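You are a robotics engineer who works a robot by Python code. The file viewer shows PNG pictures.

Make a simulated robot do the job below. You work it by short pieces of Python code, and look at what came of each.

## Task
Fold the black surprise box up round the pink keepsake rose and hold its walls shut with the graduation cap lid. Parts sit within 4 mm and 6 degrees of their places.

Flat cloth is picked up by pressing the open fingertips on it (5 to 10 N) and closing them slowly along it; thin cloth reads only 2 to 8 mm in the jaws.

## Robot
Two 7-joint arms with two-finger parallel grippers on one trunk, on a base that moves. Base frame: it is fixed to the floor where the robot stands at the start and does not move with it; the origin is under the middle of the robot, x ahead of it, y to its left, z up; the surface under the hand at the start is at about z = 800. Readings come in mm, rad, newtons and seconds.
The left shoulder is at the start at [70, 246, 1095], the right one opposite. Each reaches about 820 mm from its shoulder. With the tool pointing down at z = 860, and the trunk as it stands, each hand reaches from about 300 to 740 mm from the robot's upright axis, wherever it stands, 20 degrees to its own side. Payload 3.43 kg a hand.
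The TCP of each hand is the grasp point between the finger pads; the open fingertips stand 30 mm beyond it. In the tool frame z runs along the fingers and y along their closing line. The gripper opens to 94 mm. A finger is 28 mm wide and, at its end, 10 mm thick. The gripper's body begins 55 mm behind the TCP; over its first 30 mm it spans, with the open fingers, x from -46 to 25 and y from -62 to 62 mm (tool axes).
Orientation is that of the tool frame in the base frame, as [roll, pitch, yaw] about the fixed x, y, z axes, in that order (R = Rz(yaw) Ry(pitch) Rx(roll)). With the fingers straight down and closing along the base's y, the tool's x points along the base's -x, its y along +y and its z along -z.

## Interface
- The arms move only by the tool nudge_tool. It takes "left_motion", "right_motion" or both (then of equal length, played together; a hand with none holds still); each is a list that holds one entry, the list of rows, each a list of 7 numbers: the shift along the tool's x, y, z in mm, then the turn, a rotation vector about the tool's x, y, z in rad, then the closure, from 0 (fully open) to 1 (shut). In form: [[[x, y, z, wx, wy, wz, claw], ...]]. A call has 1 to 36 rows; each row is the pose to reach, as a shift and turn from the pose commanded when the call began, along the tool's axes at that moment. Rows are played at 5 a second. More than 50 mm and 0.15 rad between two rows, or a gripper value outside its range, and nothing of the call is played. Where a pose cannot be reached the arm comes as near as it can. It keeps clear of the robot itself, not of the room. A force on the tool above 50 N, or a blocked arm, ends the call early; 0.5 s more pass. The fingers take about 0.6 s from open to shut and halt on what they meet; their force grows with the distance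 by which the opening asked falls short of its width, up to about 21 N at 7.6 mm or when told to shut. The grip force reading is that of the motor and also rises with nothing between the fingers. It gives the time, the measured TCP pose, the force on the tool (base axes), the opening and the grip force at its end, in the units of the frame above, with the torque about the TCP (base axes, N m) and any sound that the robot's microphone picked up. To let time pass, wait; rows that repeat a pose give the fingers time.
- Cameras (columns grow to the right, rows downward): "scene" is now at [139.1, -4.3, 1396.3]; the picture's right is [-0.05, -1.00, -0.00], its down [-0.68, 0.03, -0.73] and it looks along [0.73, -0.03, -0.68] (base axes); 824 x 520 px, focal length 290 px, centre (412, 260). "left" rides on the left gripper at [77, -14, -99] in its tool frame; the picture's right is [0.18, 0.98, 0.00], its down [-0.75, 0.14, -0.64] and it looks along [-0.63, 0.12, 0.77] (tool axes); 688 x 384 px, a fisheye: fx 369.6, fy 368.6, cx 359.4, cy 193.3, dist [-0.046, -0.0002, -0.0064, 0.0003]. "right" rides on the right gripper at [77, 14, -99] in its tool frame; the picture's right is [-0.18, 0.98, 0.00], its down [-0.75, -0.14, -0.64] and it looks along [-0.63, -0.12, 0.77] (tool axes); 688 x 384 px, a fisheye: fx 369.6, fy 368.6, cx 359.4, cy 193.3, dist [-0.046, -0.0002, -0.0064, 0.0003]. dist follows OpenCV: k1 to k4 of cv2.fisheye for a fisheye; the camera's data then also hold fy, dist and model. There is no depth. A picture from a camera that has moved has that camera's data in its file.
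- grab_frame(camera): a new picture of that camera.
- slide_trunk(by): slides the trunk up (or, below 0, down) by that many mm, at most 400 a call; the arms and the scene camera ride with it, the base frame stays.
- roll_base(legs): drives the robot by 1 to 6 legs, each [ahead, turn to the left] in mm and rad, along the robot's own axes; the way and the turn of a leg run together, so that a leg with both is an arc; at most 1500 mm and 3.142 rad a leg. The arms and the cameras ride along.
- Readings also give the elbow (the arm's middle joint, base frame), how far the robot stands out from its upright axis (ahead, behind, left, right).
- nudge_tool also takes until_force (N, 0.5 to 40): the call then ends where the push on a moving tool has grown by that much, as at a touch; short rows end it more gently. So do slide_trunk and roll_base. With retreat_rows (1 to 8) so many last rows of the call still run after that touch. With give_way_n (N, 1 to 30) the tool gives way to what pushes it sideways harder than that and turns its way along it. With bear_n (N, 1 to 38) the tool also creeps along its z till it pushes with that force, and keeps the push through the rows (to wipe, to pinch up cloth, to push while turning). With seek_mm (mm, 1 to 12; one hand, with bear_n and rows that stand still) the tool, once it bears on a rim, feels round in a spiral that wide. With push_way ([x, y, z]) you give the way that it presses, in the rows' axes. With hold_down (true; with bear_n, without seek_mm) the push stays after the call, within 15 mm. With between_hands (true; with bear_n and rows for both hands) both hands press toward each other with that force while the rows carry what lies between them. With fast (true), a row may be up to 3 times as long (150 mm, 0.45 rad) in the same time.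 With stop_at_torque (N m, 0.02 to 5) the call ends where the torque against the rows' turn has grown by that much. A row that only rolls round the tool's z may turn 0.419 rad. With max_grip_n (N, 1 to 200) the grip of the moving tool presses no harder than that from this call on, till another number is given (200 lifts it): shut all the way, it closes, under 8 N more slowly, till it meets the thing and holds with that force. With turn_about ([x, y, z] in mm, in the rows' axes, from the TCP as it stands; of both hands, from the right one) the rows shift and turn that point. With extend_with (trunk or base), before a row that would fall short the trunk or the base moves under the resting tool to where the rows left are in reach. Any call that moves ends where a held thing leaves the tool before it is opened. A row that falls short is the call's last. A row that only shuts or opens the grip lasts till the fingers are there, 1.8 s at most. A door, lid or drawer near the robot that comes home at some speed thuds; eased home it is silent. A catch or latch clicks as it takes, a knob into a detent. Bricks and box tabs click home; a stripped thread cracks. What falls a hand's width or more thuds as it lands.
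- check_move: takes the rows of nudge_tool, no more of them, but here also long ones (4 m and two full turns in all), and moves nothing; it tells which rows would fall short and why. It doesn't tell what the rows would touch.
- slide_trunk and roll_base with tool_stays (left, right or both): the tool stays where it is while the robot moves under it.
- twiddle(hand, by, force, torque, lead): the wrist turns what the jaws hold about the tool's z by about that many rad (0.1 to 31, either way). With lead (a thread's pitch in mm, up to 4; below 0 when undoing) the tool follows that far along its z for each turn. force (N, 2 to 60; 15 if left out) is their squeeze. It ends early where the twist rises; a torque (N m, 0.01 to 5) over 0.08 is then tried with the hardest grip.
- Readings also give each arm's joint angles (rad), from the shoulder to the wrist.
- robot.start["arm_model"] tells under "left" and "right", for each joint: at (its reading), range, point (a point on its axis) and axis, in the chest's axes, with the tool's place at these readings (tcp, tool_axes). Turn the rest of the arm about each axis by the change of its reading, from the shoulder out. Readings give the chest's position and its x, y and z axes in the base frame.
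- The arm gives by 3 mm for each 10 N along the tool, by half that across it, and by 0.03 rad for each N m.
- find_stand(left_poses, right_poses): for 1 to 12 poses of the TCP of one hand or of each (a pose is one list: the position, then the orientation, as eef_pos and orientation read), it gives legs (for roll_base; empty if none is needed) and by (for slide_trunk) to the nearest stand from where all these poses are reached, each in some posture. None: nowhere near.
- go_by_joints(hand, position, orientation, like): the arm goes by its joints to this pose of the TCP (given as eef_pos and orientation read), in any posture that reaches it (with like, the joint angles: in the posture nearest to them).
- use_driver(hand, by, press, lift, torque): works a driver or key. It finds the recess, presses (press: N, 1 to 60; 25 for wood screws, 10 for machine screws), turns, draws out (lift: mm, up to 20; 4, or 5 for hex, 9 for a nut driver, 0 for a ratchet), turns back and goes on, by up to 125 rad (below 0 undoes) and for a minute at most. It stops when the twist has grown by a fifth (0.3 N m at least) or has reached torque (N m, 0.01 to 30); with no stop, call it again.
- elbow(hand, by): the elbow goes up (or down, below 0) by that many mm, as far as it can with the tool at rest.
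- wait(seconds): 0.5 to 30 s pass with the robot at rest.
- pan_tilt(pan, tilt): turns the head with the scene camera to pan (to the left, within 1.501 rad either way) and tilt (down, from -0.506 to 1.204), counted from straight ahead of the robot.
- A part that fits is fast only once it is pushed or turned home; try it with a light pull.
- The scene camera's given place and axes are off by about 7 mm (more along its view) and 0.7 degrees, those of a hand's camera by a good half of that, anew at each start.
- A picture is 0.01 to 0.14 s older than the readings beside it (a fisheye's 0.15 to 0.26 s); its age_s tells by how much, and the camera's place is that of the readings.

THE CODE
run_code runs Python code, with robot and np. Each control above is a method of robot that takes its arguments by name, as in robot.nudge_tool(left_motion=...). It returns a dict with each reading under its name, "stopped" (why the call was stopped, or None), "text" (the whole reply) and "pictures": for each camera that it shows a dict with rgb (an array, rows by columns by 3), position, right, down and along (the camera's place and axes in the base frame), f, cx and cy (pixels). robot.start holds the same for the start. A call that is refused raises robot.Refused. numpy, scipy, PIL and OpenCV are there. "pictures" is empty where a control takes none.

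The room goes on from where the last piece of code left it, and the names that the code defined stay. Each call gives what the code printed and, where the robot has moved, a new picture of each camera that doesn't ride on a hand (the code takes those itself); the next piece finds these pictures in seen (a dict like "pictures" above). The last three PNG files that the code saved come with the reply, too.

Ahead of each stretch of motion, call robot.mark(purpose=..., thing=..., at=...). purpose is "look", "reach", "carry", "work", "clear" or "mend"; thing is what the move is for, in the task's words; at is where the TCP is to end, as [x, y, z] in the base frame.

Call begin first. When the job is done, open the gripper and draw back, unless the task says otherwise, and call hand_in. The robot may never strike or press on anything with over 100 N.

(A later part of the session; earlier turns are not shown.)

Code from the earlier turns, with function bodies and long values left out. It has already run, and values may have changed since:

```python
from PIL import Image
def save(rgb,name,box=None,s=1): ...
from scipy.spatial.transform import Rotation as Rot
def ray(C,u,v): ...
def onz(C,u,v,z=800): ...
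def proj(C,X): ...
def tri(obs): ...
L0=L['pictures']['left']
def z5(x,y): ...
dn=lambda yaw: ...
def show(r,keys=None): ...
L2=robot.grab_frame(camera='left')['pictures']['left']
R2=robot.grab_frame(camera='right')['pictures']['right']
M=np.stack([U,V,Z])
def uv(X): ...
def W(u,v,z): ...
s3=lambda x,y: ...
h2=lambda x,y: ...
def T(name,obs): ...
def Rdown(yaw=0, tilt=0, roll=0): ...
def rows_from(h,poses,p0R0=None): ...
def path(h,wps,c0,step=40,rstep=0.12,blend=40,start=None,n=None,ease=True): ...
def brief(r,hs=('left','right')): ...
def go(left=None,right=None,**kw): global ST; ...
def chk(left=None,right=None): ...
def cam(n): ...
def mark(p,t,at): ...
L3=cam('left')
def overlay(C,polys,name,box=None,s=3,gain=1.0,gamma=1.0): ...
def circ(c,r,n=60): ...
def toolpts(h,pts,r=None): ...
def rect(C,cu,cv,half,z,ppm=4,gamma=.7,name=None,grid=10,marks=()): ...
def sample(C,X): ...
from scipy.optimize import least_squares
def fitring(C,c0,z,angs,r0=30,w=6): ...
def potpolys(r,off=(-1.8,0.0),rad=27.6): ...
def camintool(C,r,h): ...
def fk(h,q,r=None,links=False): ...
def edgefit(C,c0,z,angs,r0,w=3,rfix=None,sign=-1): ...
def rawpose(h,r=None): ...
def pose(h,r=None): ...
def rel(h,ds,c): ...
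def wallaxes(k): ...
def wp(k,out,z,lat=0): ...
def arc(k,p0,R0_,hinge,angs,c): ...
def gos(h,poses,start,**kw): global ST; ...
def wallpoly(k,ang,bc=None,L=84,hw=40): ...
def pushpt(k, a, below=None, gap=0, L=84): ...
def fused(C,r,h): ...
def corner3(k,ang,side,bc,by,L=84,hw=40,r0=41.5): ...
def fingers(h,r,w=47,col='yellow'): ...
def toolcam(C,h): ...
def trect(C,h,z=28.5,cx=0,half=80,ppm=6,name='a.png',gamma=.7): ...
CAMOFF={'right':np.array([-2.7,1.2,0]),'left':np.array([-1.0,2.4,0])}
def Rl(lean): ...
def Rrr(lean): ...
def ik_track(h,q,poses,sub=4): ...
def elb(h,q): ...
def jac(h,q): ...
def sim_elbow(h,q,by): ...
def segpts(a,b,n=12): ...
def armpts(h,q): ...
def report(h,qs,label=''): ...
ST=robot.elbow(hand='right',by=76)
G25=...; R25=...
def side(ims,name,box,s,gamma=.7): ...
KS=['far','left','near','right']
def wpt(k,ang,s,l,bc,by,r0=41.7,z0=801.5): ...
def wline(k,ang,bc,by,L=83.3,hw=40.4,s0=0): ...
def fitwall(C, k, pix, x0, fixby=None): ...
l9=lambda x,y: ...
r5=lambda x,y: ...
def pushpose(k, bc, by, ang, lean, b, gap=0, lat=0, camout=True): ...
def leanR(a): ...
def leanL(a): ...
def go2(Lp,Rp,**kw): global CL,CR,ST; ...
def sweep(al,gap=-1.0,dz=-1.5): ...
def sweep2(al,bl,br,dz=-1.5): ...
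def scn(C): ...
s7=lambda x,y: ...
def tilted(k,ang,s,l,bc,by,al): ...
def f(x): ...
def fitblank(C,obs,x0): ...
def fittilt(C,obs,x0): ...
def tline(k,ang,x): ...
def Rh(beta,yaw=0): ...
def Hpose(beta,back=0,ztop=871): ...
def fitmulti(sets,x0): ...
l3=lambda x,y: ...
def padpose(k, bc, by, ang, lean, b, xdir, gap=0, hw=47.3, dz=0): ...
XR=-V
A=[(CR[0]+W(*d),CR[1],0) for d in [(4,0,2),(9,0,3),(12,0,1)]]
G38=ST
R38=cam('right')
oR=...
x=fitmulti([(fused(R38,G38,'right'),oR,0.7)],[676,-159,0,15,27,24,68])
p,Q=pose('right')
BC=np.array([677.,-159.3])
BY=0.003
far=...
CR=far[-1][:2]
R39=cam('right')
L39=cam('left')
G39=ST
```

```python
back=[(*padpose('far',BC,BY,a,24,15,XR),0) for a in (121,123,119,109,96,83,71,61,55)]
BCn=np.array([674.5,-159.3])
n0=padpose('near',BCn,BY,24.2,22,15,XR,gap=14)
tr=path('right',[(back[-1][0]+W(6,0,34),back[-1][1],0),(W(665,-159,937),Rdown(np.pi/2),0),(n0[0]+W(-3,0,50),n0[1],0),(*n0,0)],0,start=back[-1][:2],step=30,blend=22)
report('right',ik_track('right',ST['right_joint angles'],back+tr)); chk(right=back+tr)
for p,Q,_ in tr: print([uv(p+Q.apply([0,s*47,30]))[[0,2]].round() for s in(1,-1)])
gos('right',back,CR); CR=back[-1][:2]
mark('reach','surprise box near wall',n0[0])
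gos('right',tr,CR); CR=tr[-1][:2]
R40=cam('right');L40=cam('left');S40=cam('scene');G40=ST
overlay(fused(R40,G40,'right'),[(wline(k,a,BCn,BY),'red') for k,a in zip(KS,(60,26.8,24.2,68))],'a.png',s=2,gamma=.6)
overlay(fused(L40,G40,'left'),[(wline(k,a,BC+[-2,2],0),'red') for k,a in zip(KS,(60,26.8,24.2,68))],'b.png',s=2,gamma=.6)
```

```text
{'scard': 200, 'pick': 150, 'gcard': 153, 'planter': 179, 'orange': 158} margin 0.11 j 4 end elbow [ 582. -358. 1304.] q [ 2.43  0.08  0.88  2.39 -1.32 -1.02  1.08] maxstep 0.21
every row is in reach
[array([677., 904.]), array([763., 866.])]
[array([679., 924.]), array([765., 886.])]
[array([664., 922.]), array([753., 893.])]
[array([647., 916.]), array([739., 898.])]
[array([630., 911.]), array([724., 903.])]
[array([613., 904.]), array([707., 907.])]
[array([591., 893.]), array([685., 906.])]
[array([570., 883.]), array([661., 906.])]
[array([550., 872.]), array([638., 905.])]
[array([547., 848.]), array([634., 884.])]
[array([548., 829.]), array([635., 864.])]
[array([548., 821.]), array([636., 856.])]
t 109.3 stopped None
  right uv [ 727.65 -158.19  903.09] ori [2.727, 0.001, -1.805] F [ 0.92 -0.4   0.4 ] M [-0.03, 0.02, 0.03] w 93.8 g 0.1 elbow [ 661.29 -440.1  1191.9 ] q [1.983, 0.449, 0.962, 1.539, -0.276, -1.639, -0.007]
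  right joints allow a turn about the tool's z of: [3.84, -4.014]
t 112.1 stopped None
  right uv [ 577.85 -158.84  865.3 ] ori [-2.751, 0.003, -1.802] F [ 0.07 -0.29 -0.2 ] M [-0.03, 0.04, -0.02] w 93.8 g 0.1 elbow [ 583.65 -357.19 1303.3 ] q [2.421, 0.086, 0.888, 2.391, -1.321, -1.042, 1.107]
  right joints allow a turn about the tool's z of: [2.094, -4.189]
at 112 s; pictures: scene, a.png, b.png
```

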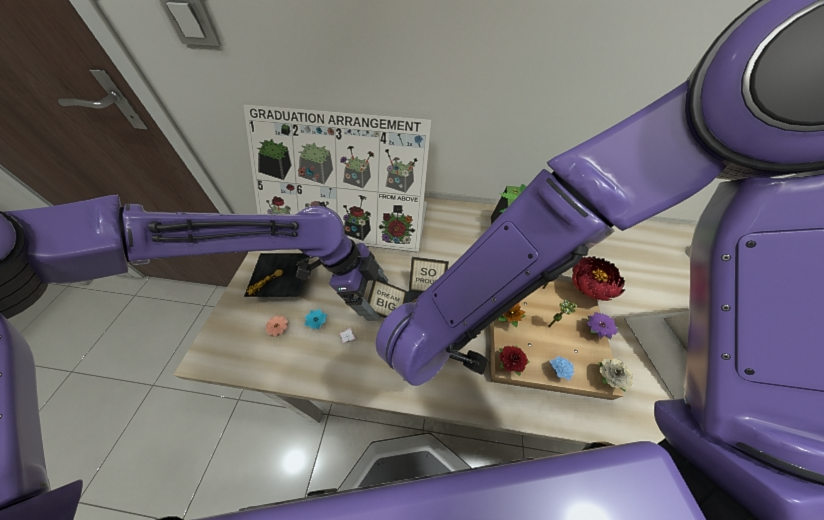

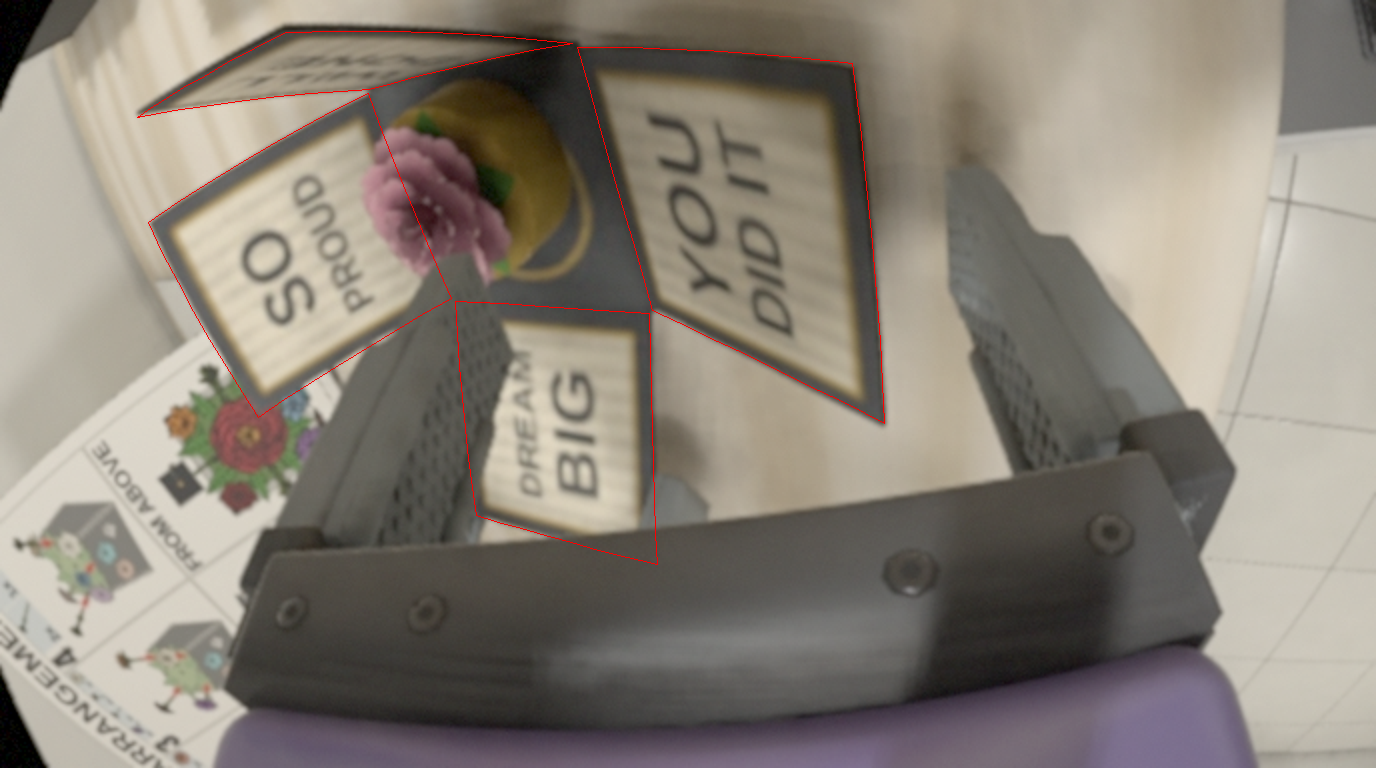

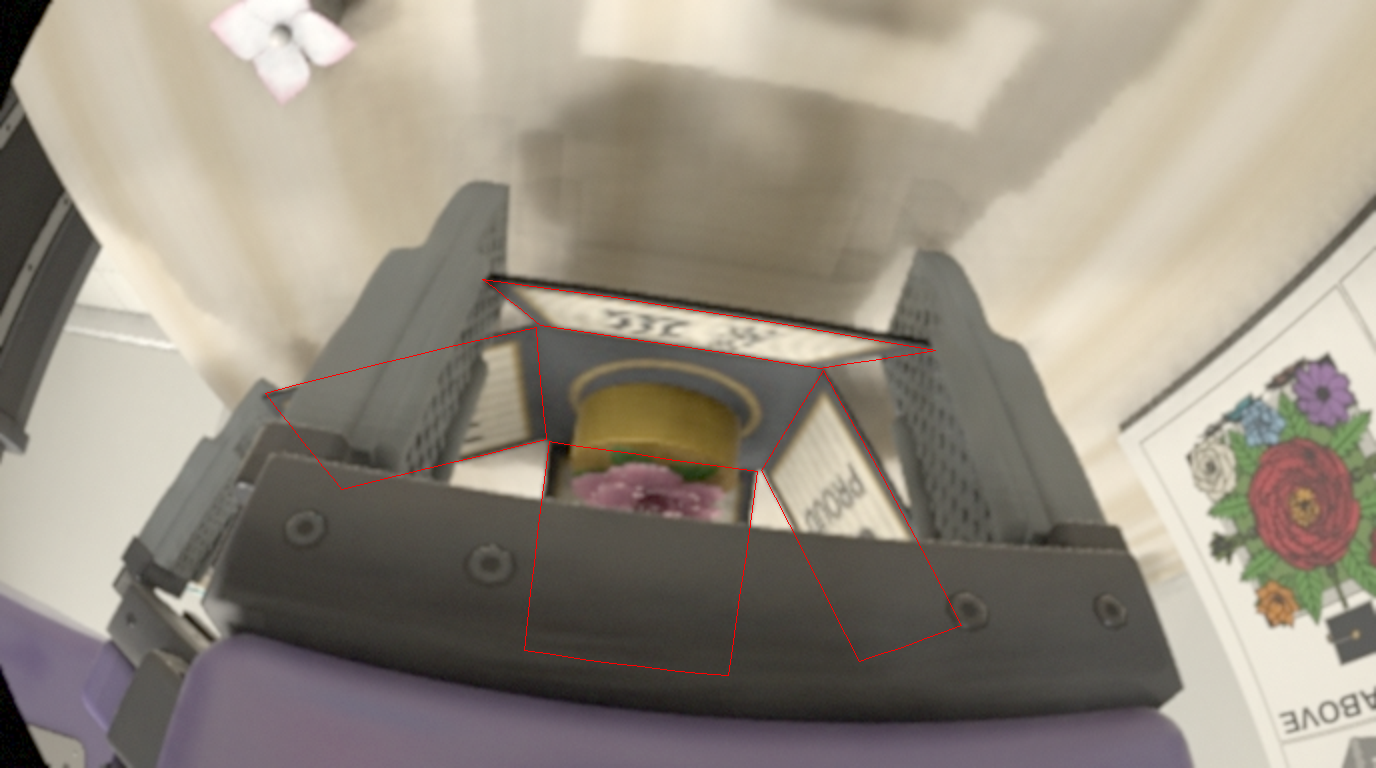

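```python
near=[(*padpose('near',BCn,BY,24.2,22,15,XR,gap=5),0)]+[(*padpose('near',BCn,BY,a,22,15,XR),0) for a in (24.2,28,36,46,57,68,79,90,101,110,117,120,120,115,105,93,81,70,61,55)]
mark('work','surprise box near wall',near[13][0])
gos('right',near,CR); CR=near[-1][:2]
pot=BCn+[-1.5,-11]; Rr=Rdown(BY+np.pi/2)
pr=path('right',[(CR[0]+W(-6,0,34),CR[1],0),(W(660,-166,925),Rr,0.25),(W(*pot,900),Rr,0.31),(W(*pot,878),Rr,0.31)],0,start=CR,step=30,blend=18)
for p,Q,c_ in pr: print([uv(p+Q.apply([0,s*47*(1-c_),30]))[[0,2]].round() for s in(1,-1)])
mark('mend','pink keepsake rose',W(*pot,838))
gos('right',pr,CR); CR=pr[-1][:2]
R41=cam('right');L41=cam('left');G41=ST
overlay(fused(R41,G41,'right'),[(wline(k,a,BCn,BY),'red') for k,a in zip(KS,(60,26.8,60,68))]+[(circ(W(*pot,802),27.6),'cyan'),(circ(W(*pot,822),27.6),'blue')],'a.png',s=2,gamma=.6)
overlay(fused(L41,G41,'left'),[(wline(k,a,BC+[-2,2.5],0),'red') for k,a in zip(KS,(60,26.8,60,68))]+[(circ(W(*(pot+[.5,2.5]),802),27.6),'cyan')],'b.png',(220,130,480,300),s=5,gamma=.6)
```

```text
t 116.9 stopped None
  right uv [ 617.33 -158.7   900.81] ori [-2.751, 0.003, -1.802] F [ 0.43 -0.93  1.1 ] M [-0.01, -0.01, 0.0] w 93.8 g 0.1 elbow [ 581.35 -396.89 1309.9 ] q [2.473, 0.222, 0.864, 2.34, -1.208, -1.073, 0.876]
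  right joints allow a turn about the tool's z of: [2.793, -4.014]
[array([589., 865.]), array([676., 900.])]
[array([585., 884.]), array([673., 919.])]
[array([592., 890.]), array([677., 917.])]
[array([603., 892.]), array([684., 909.])]
[array([614., 894.]), array([690., 901.])]
[array([625., 893.]), array([695., 893.])]
[array([638., 873.]), array([704., 873.])]
[array([641., 856.]), array([705., 856.])]
[array([641., 848.]), array([705., 848.])]
t 119.2 stopped None
  right uv [ 670.3 -169.3  876.3] ori [-3.136, -0.001, -1.8] F [ 0.24 -0.56  0.  ] M [-0.05, -0.03, -0.01] w 65.4 g 0.1 elbow [ 634.88 -453.98 1242.4 ] q [2.213, 0.466, 0.838, 2.053, -0.869, -1.164, 0.293]
  right joints allow a turn about the tool's z of: [3.84, -3.665]
at 119 s; pictures: scene, a.png, b.png
```

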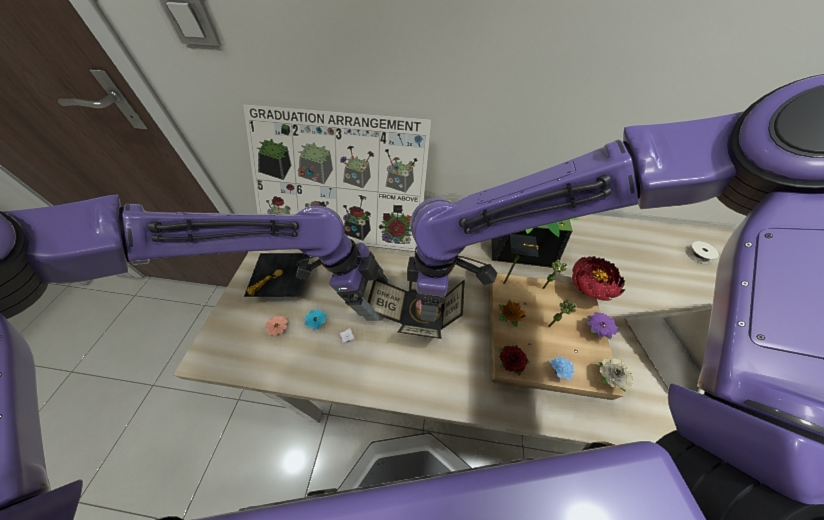

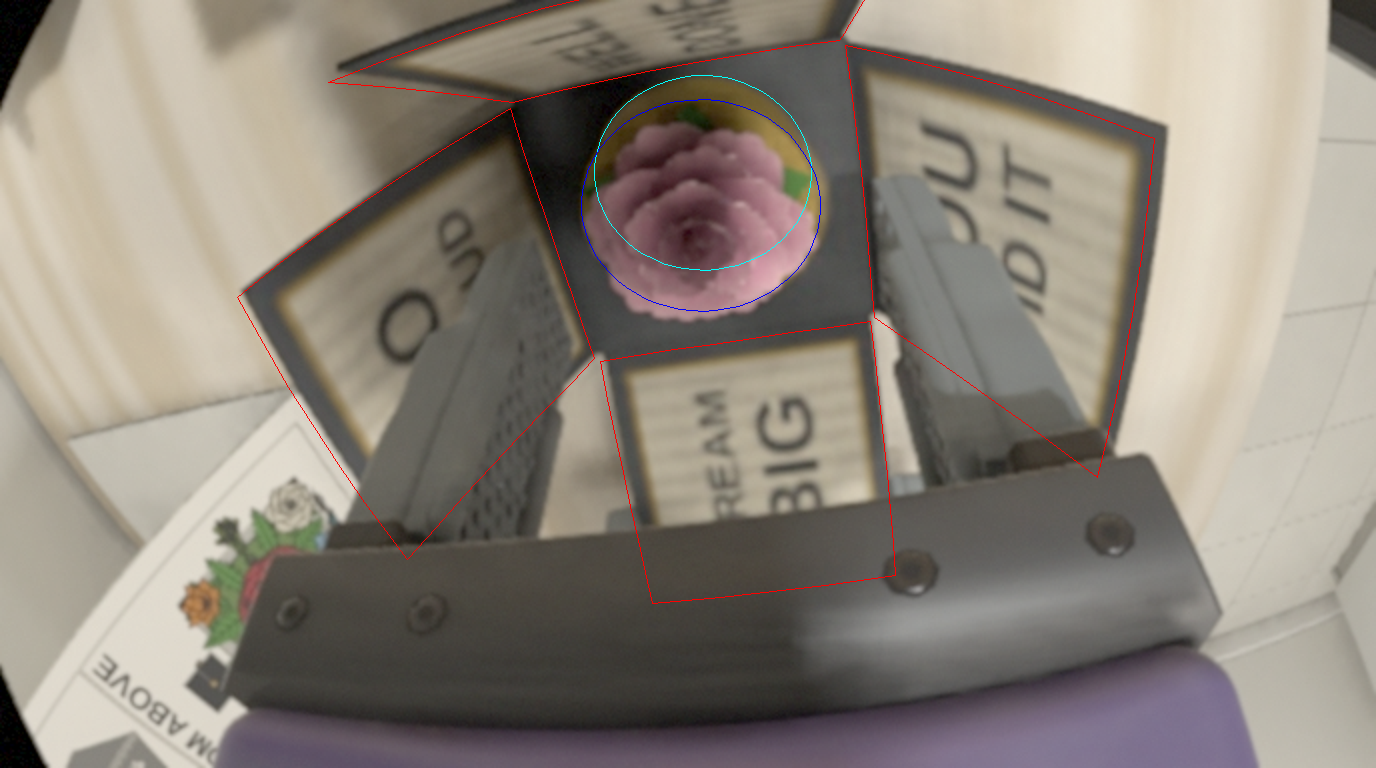

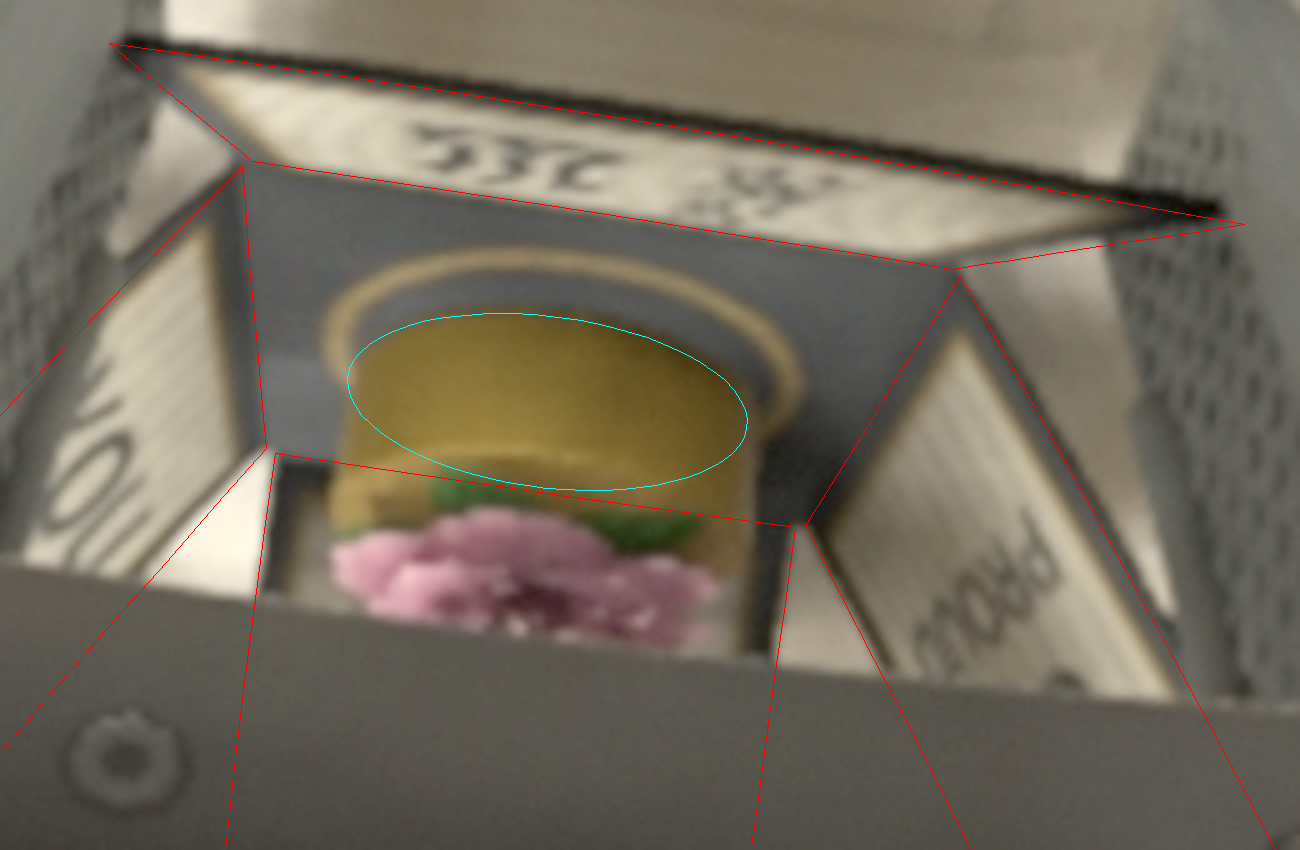

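```python
p_,Q_=pose('right')
go(right=rel('right',[(1,-0.3,-6),(1.8,-0.6,-18),(1.8,-0.6,-29),(1.8,-0.6,-36),(1.8,-0.6,-38.5)],0.31))
R42=cam('right'); trect(R42,'right',z=36,cx=10,half=60,ppm=8,name='a.png')
```

```text
t 120.5 stopped None
  right uv [ 672.93 -170.21  839.94] ori [-3.136, 0.002, -1.8] F [ 0.56 -0.18 -0.5 ] M [-0.04, 0.03, 0.02] w 65.4 g 0.1 elbow [ 648.38 -444.19 1223.2 ] q [2.131, 0.44, 0.803, 2.033, -0.979, -1.089, 0.307]
  right joints allow a turn about the tool's z of: [3.665, -3.665]
at 120 s; pictures: scene, a.png
```

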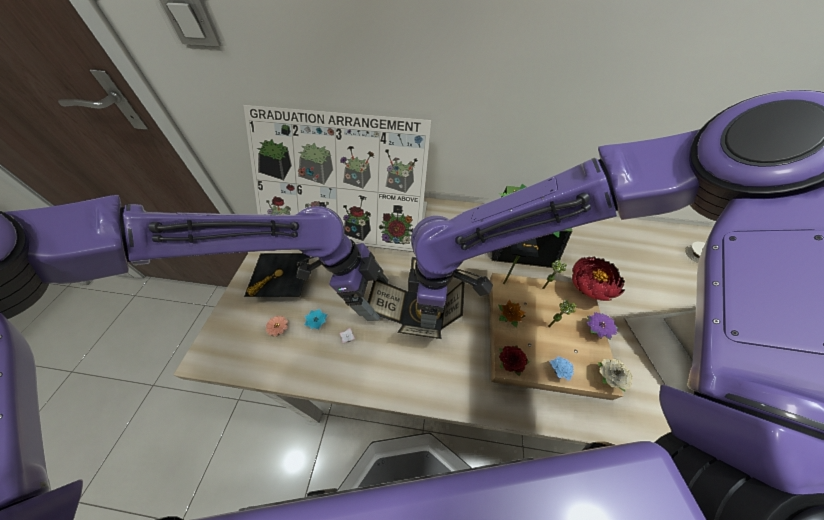

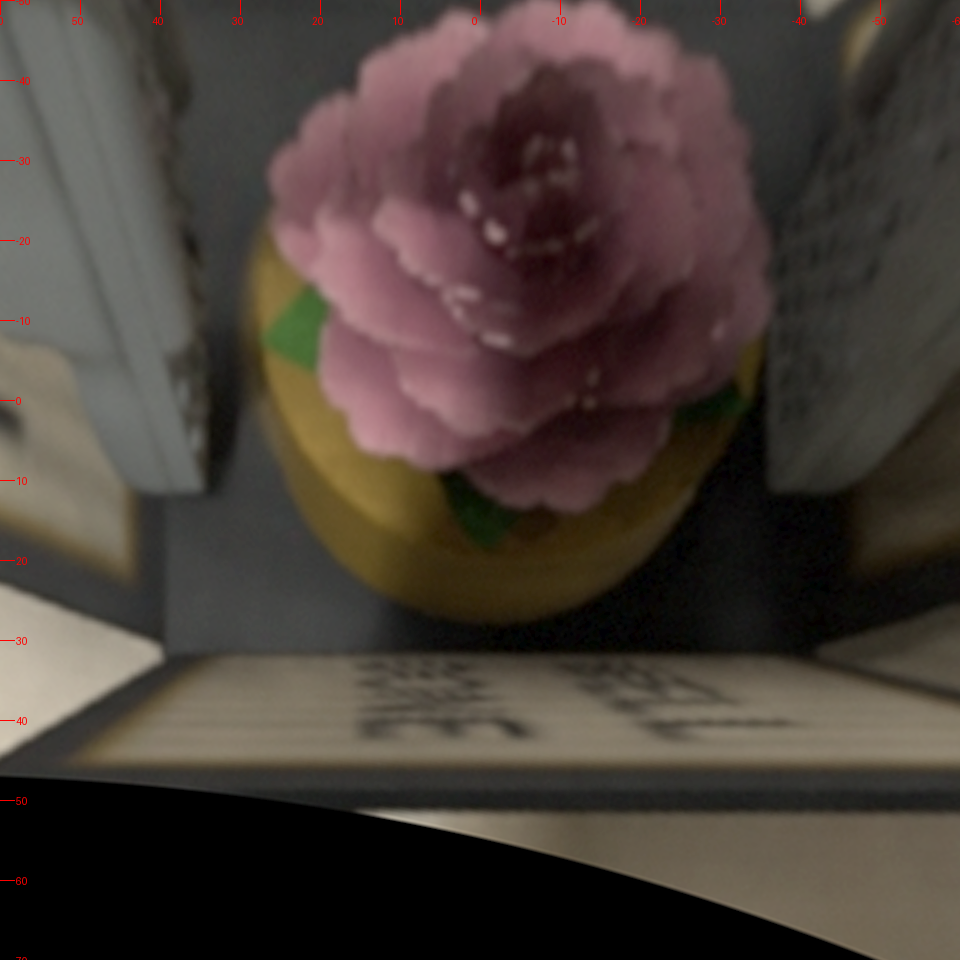

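```python
go(right=rel('right',[(1.4,0,-1.5)]*4,[0.36,0.43,0.55,0.55]),max_grip_n=12)
go(right=rel('right',[(0,0,2.5),(0,4,3),(0,8.5,3),(0,9.8,1.8)],0.55))
go(right=rel('right',[(0,0,-z) for z in (1,2,3,4,5,6)],0.55),until_force=2)
R43=cam('right');L43=cam('left');G43=ST
trect(R43,'right',z=36,cx=10,half=60,ppm=8,name='a.png'); save(L43['rgb'],'l.png',(220,130,480,300),s=5)
```

```text
t 121.6 stopped None
  right uv [ 673.42 -170.43  836.64] ori [-3.138, 0.002, -1.8] F [-0.05 -0.22 -0.5 ] M [0.01, 0.0, -0.02] w 54.8 g 10.5 elbow [ 644.9  -445.53 1220.7 ] q [2.124, 0.438, 0.799, 2.028, -0.983, -1.086, 0.304]
  right joints allow a turn about the tool's z of: [3.665, -3.665]
t 122.8 stopped None
  right uv [ 673.4  -161.3   840.11] ori [-3.138, 0.0, -1.8] F [-0.15 -0.24  0.3 ] M [-0.03, -0.01, -0.02] w 54.5 g 12.4 elbow [ 647.92 -436.18 1220.9 ] q [2.114, 0.417, 0.822, 2.005, -0.965, -1.103, 0.312]
  right joints allow a turn about the tool's z of: [3.665, -3.665]
t 124.2 stopped stopped in row 5 (right hand): the force on the tool changed by as much as was asked; the commanded pose now lies on the row's line, as far along as the tool got
  right uv [ 674.38 -159.52  836.88] ori [-3.138, 0.002, -1.8] F [ 0.68 -0.25  0.  ] M [-0.03, 0.02, 0.04] w 54.5 g 12.2 elbow [ 648.04 -436.26 1217.3 ] q [2.107, 0.41, 0.82, 1.998, -0.97, -1.096, 0.312]
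  right joints allow a turn about the tool's z of: [3.665, -3.665] | stopped in row 5 (right hand): the force on the tool changed by as much as was asked; the commanded pose now lies on the row's line, as far along as the tool got
at 124 s; pictures: scene, a.png, l.png
```

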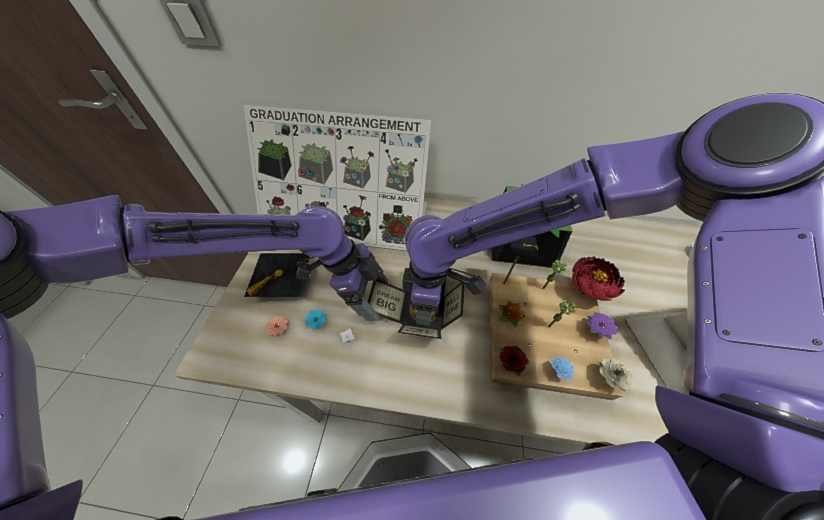

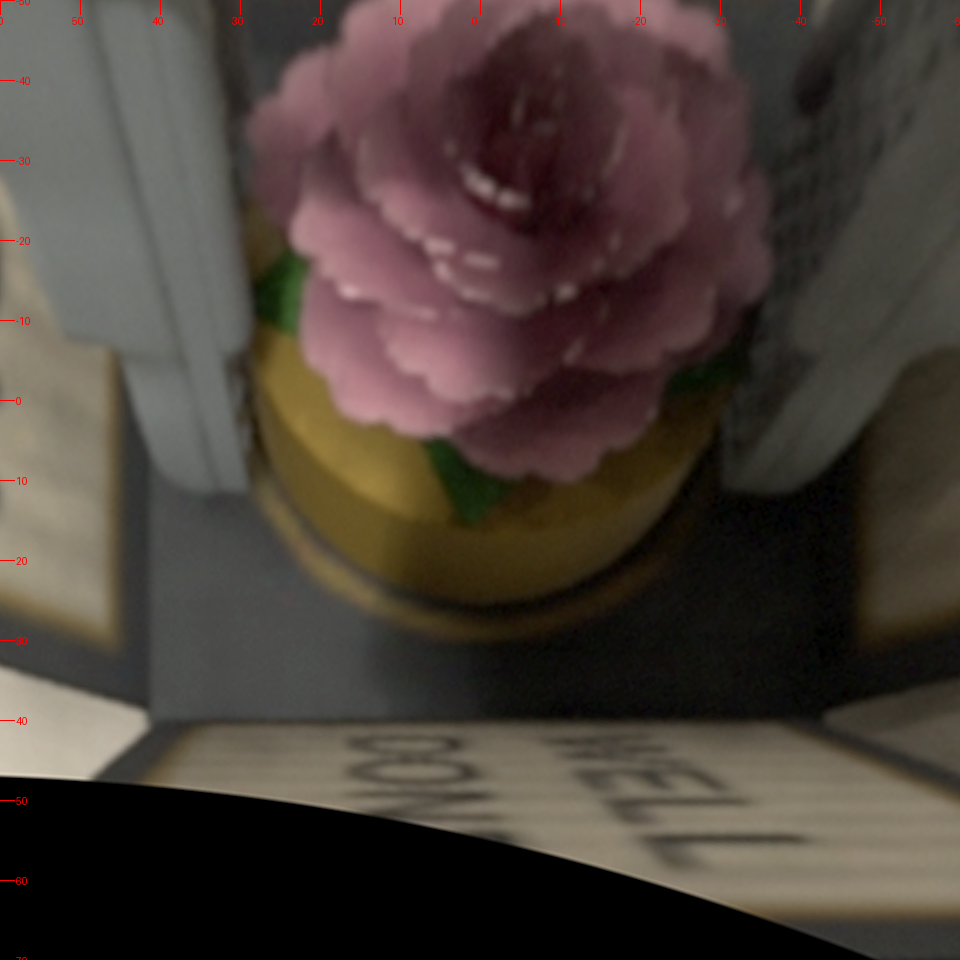

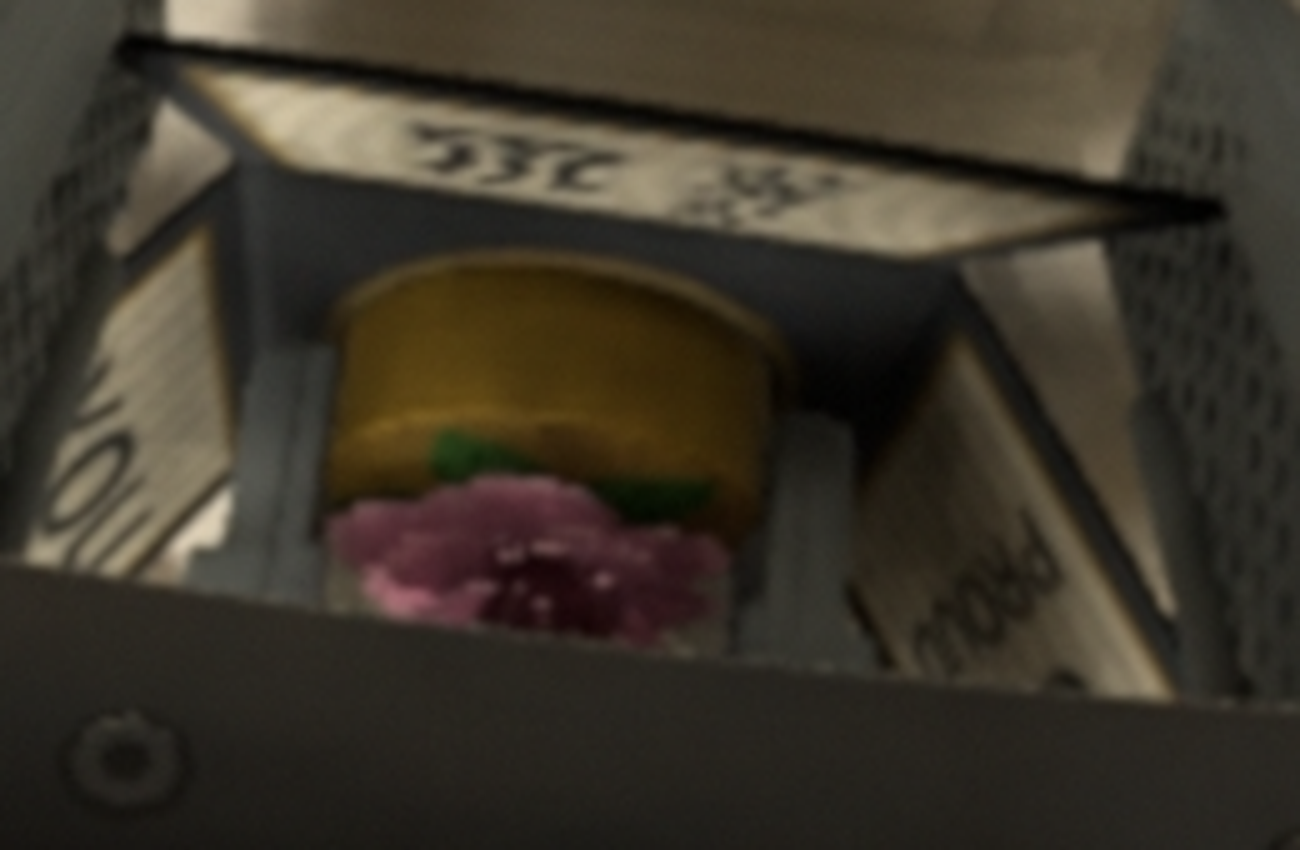

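```python
def zoom(C,name,box,s,gamma=.55):
    I=Image.fromarray(((np.asarray(C['rgb'])/255.)**gamma*255).astype(np.uint8)).crop(box); I.resize((I.width*s,I.height*s),Image.BICUBIC).save(name)
zoom(R25,'a.png',(250,80,430,160),8)
zoom(L3,'b.png',(400,20,560,160),7)
zoom(L0,'c.png',(215,140,335,245),9)
```

```text
at 124 s; pictures: a.png, b.png, c.png
```

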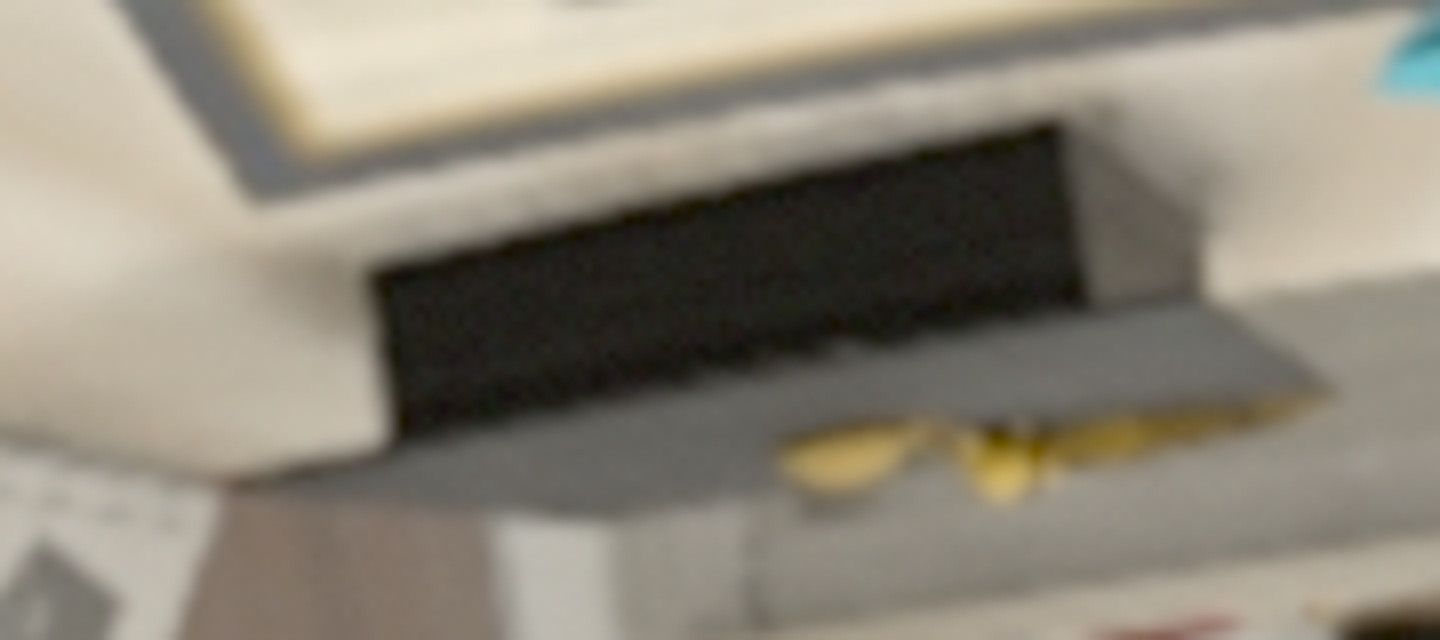

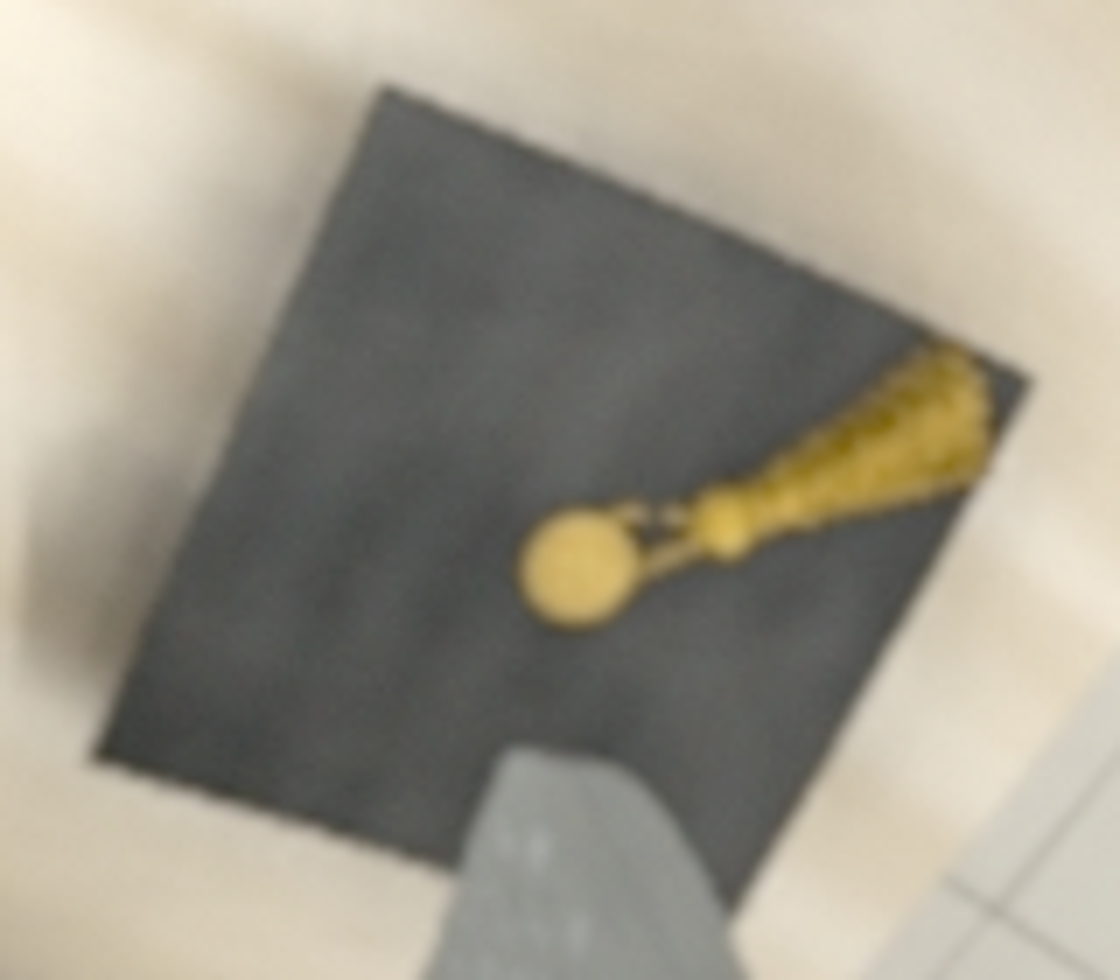

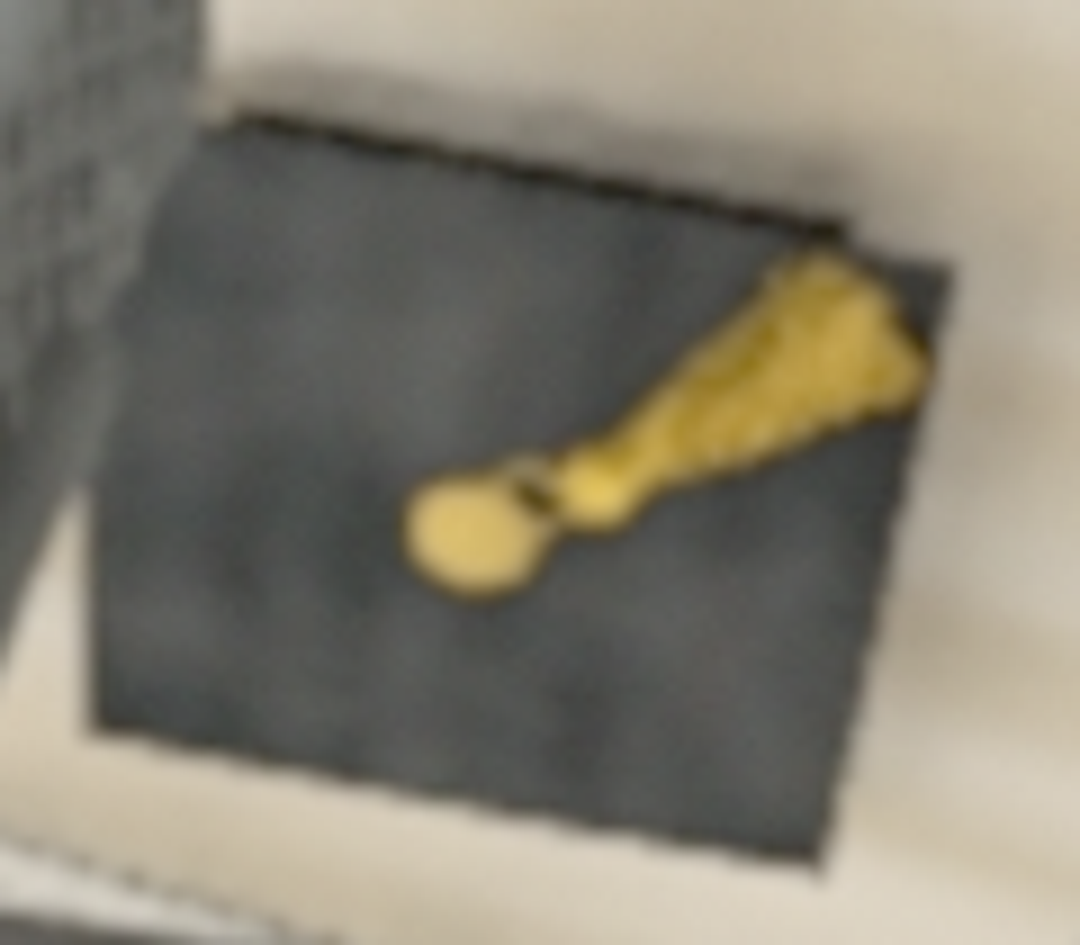

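```python
a8=lambda x,y:(250+x/8-.5,80+y/8-.5); b7=lambda x,y:(400+x/7-.5,20+y/7-.5); c9=lambda x,y:(215+x/9-.5,140+y/9-.5)
def lidpt(x,kind,su,sv):
    c_,s_=np.cos(x[2]),np.sin(x[2])
    h={'B':x[3],'S':x[5],'ST':x[5],'K':0}[kind]; z={'B':x[4],'S':800,'ST':x[4]-1.5,'K':x[6]}[kind]
    return W(x[0]+h*(su*c_-sv*s_),x[1]+h*(su*s_+sv*c_),z)
def off(C,h):
    D=dict(C); s=1 if h=='right' else -1
    A=Rot.from_matrix(np.stack([C['right'],C['down'],C['along']],1))*Rot.from_euler('xyz',[-39.9,0.0,90+10.65*s],degrees=True).inv()
    D['position']=np.array(C['position'])+A.apply(CAMOFF[h]); return D
sets=[(fused(R25,G25,'right'),[('S',1,-1,a8(368,275)),('S',-1,-1,a8(1060,118)),('S',-1,1,a8(1200,222)),('B',1,-1,a8(222,487)),('B',1,1,a8(605,518)),('B',-1,1,a8(1335,388)),('B',-1,-1,a8(1195,293)),('K',0,0,a8(845,468))]),
      (off(L3,'left'),[('B',-1,-1,b7(383,80)),('B',-1,1,b7(1037,378)),('B',1,-1,b7(87,762)),('K',0,0,b7(580,568))]),
      (off(L0,'left'),[('B',-1,1,c9(960,265)),('B',1,1,c9(824,876)),('B',1,-1,c9(87,731)),('S',-1,-1,c9(232,103)),('S',-1,1,c9(853,213)),('K',0,0,c9(474,535))]),
      (off(L2,'left'),[('B',-1,-1,h2(1150,63)),('B',-1,1,h2(1290,103)),('B',1,1,h2(1244,263)),('B',1,-1,h2(1108,245)),('K',0,0,h2(1208,174))])]
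def f(x):
    out=[]
    for i,(C,ob) in enumerate(sets):
        D=dict(C); D['position']=np.array(C['position'])+M.T@x[7+3*i:10+3*i]; out.append(x[7+3*i:10+3*i]/2*0.5)
        out+=[proj(D,lidpt(x,k,a,b))[0]-np.array(p) for k,a,b,p in ob]
    return np.concatenate(out)
o=least_squares(f,[695,178,.15,59,825,46,830]+[0]*12); LID=o.x; print(o.x[:7],o.x[2],o.x[7:].reshape(-1,3),np.abs(o.fun).max())
def sq(x,kind): 
    c_=[lidpt(x,kind,*s) for s in [(1,1),(1,-1),(-1,-1),(-1,1),(1,1)]]
    return [a+(b-a)*s for a,b in zip(c_,c_[1:]) for s in np.linspace(0,1,6)]
D=dict(sets[0][0]); D['position']=np.array(D['position'])+M.T@LID[7:10]
overlay(D,[(sq(LID,'B'),'red'),(sq(LID,'S'),'cyan'),(circ(W(LID[0],LID[1],LID[4]),9),'green')],'a.png',(250,80,430,160),8,gamma=.55)
zoom(R2,'b.png',(340,50,480,160),9,gamma=.8)
```

```text
[699.12 178.05   0.18  59.53 825.68  44.84 830.21] 0.17946234763594893 [[-0.6   0.54 -0.  ]
 [-0.76 -0.56 -0.04]
 [-0.03 -0.11 -1.33]
 [ 1.39  0.13  1.73]] 1.04263891815242
at 124 s; pictures: a.png, b.png
```

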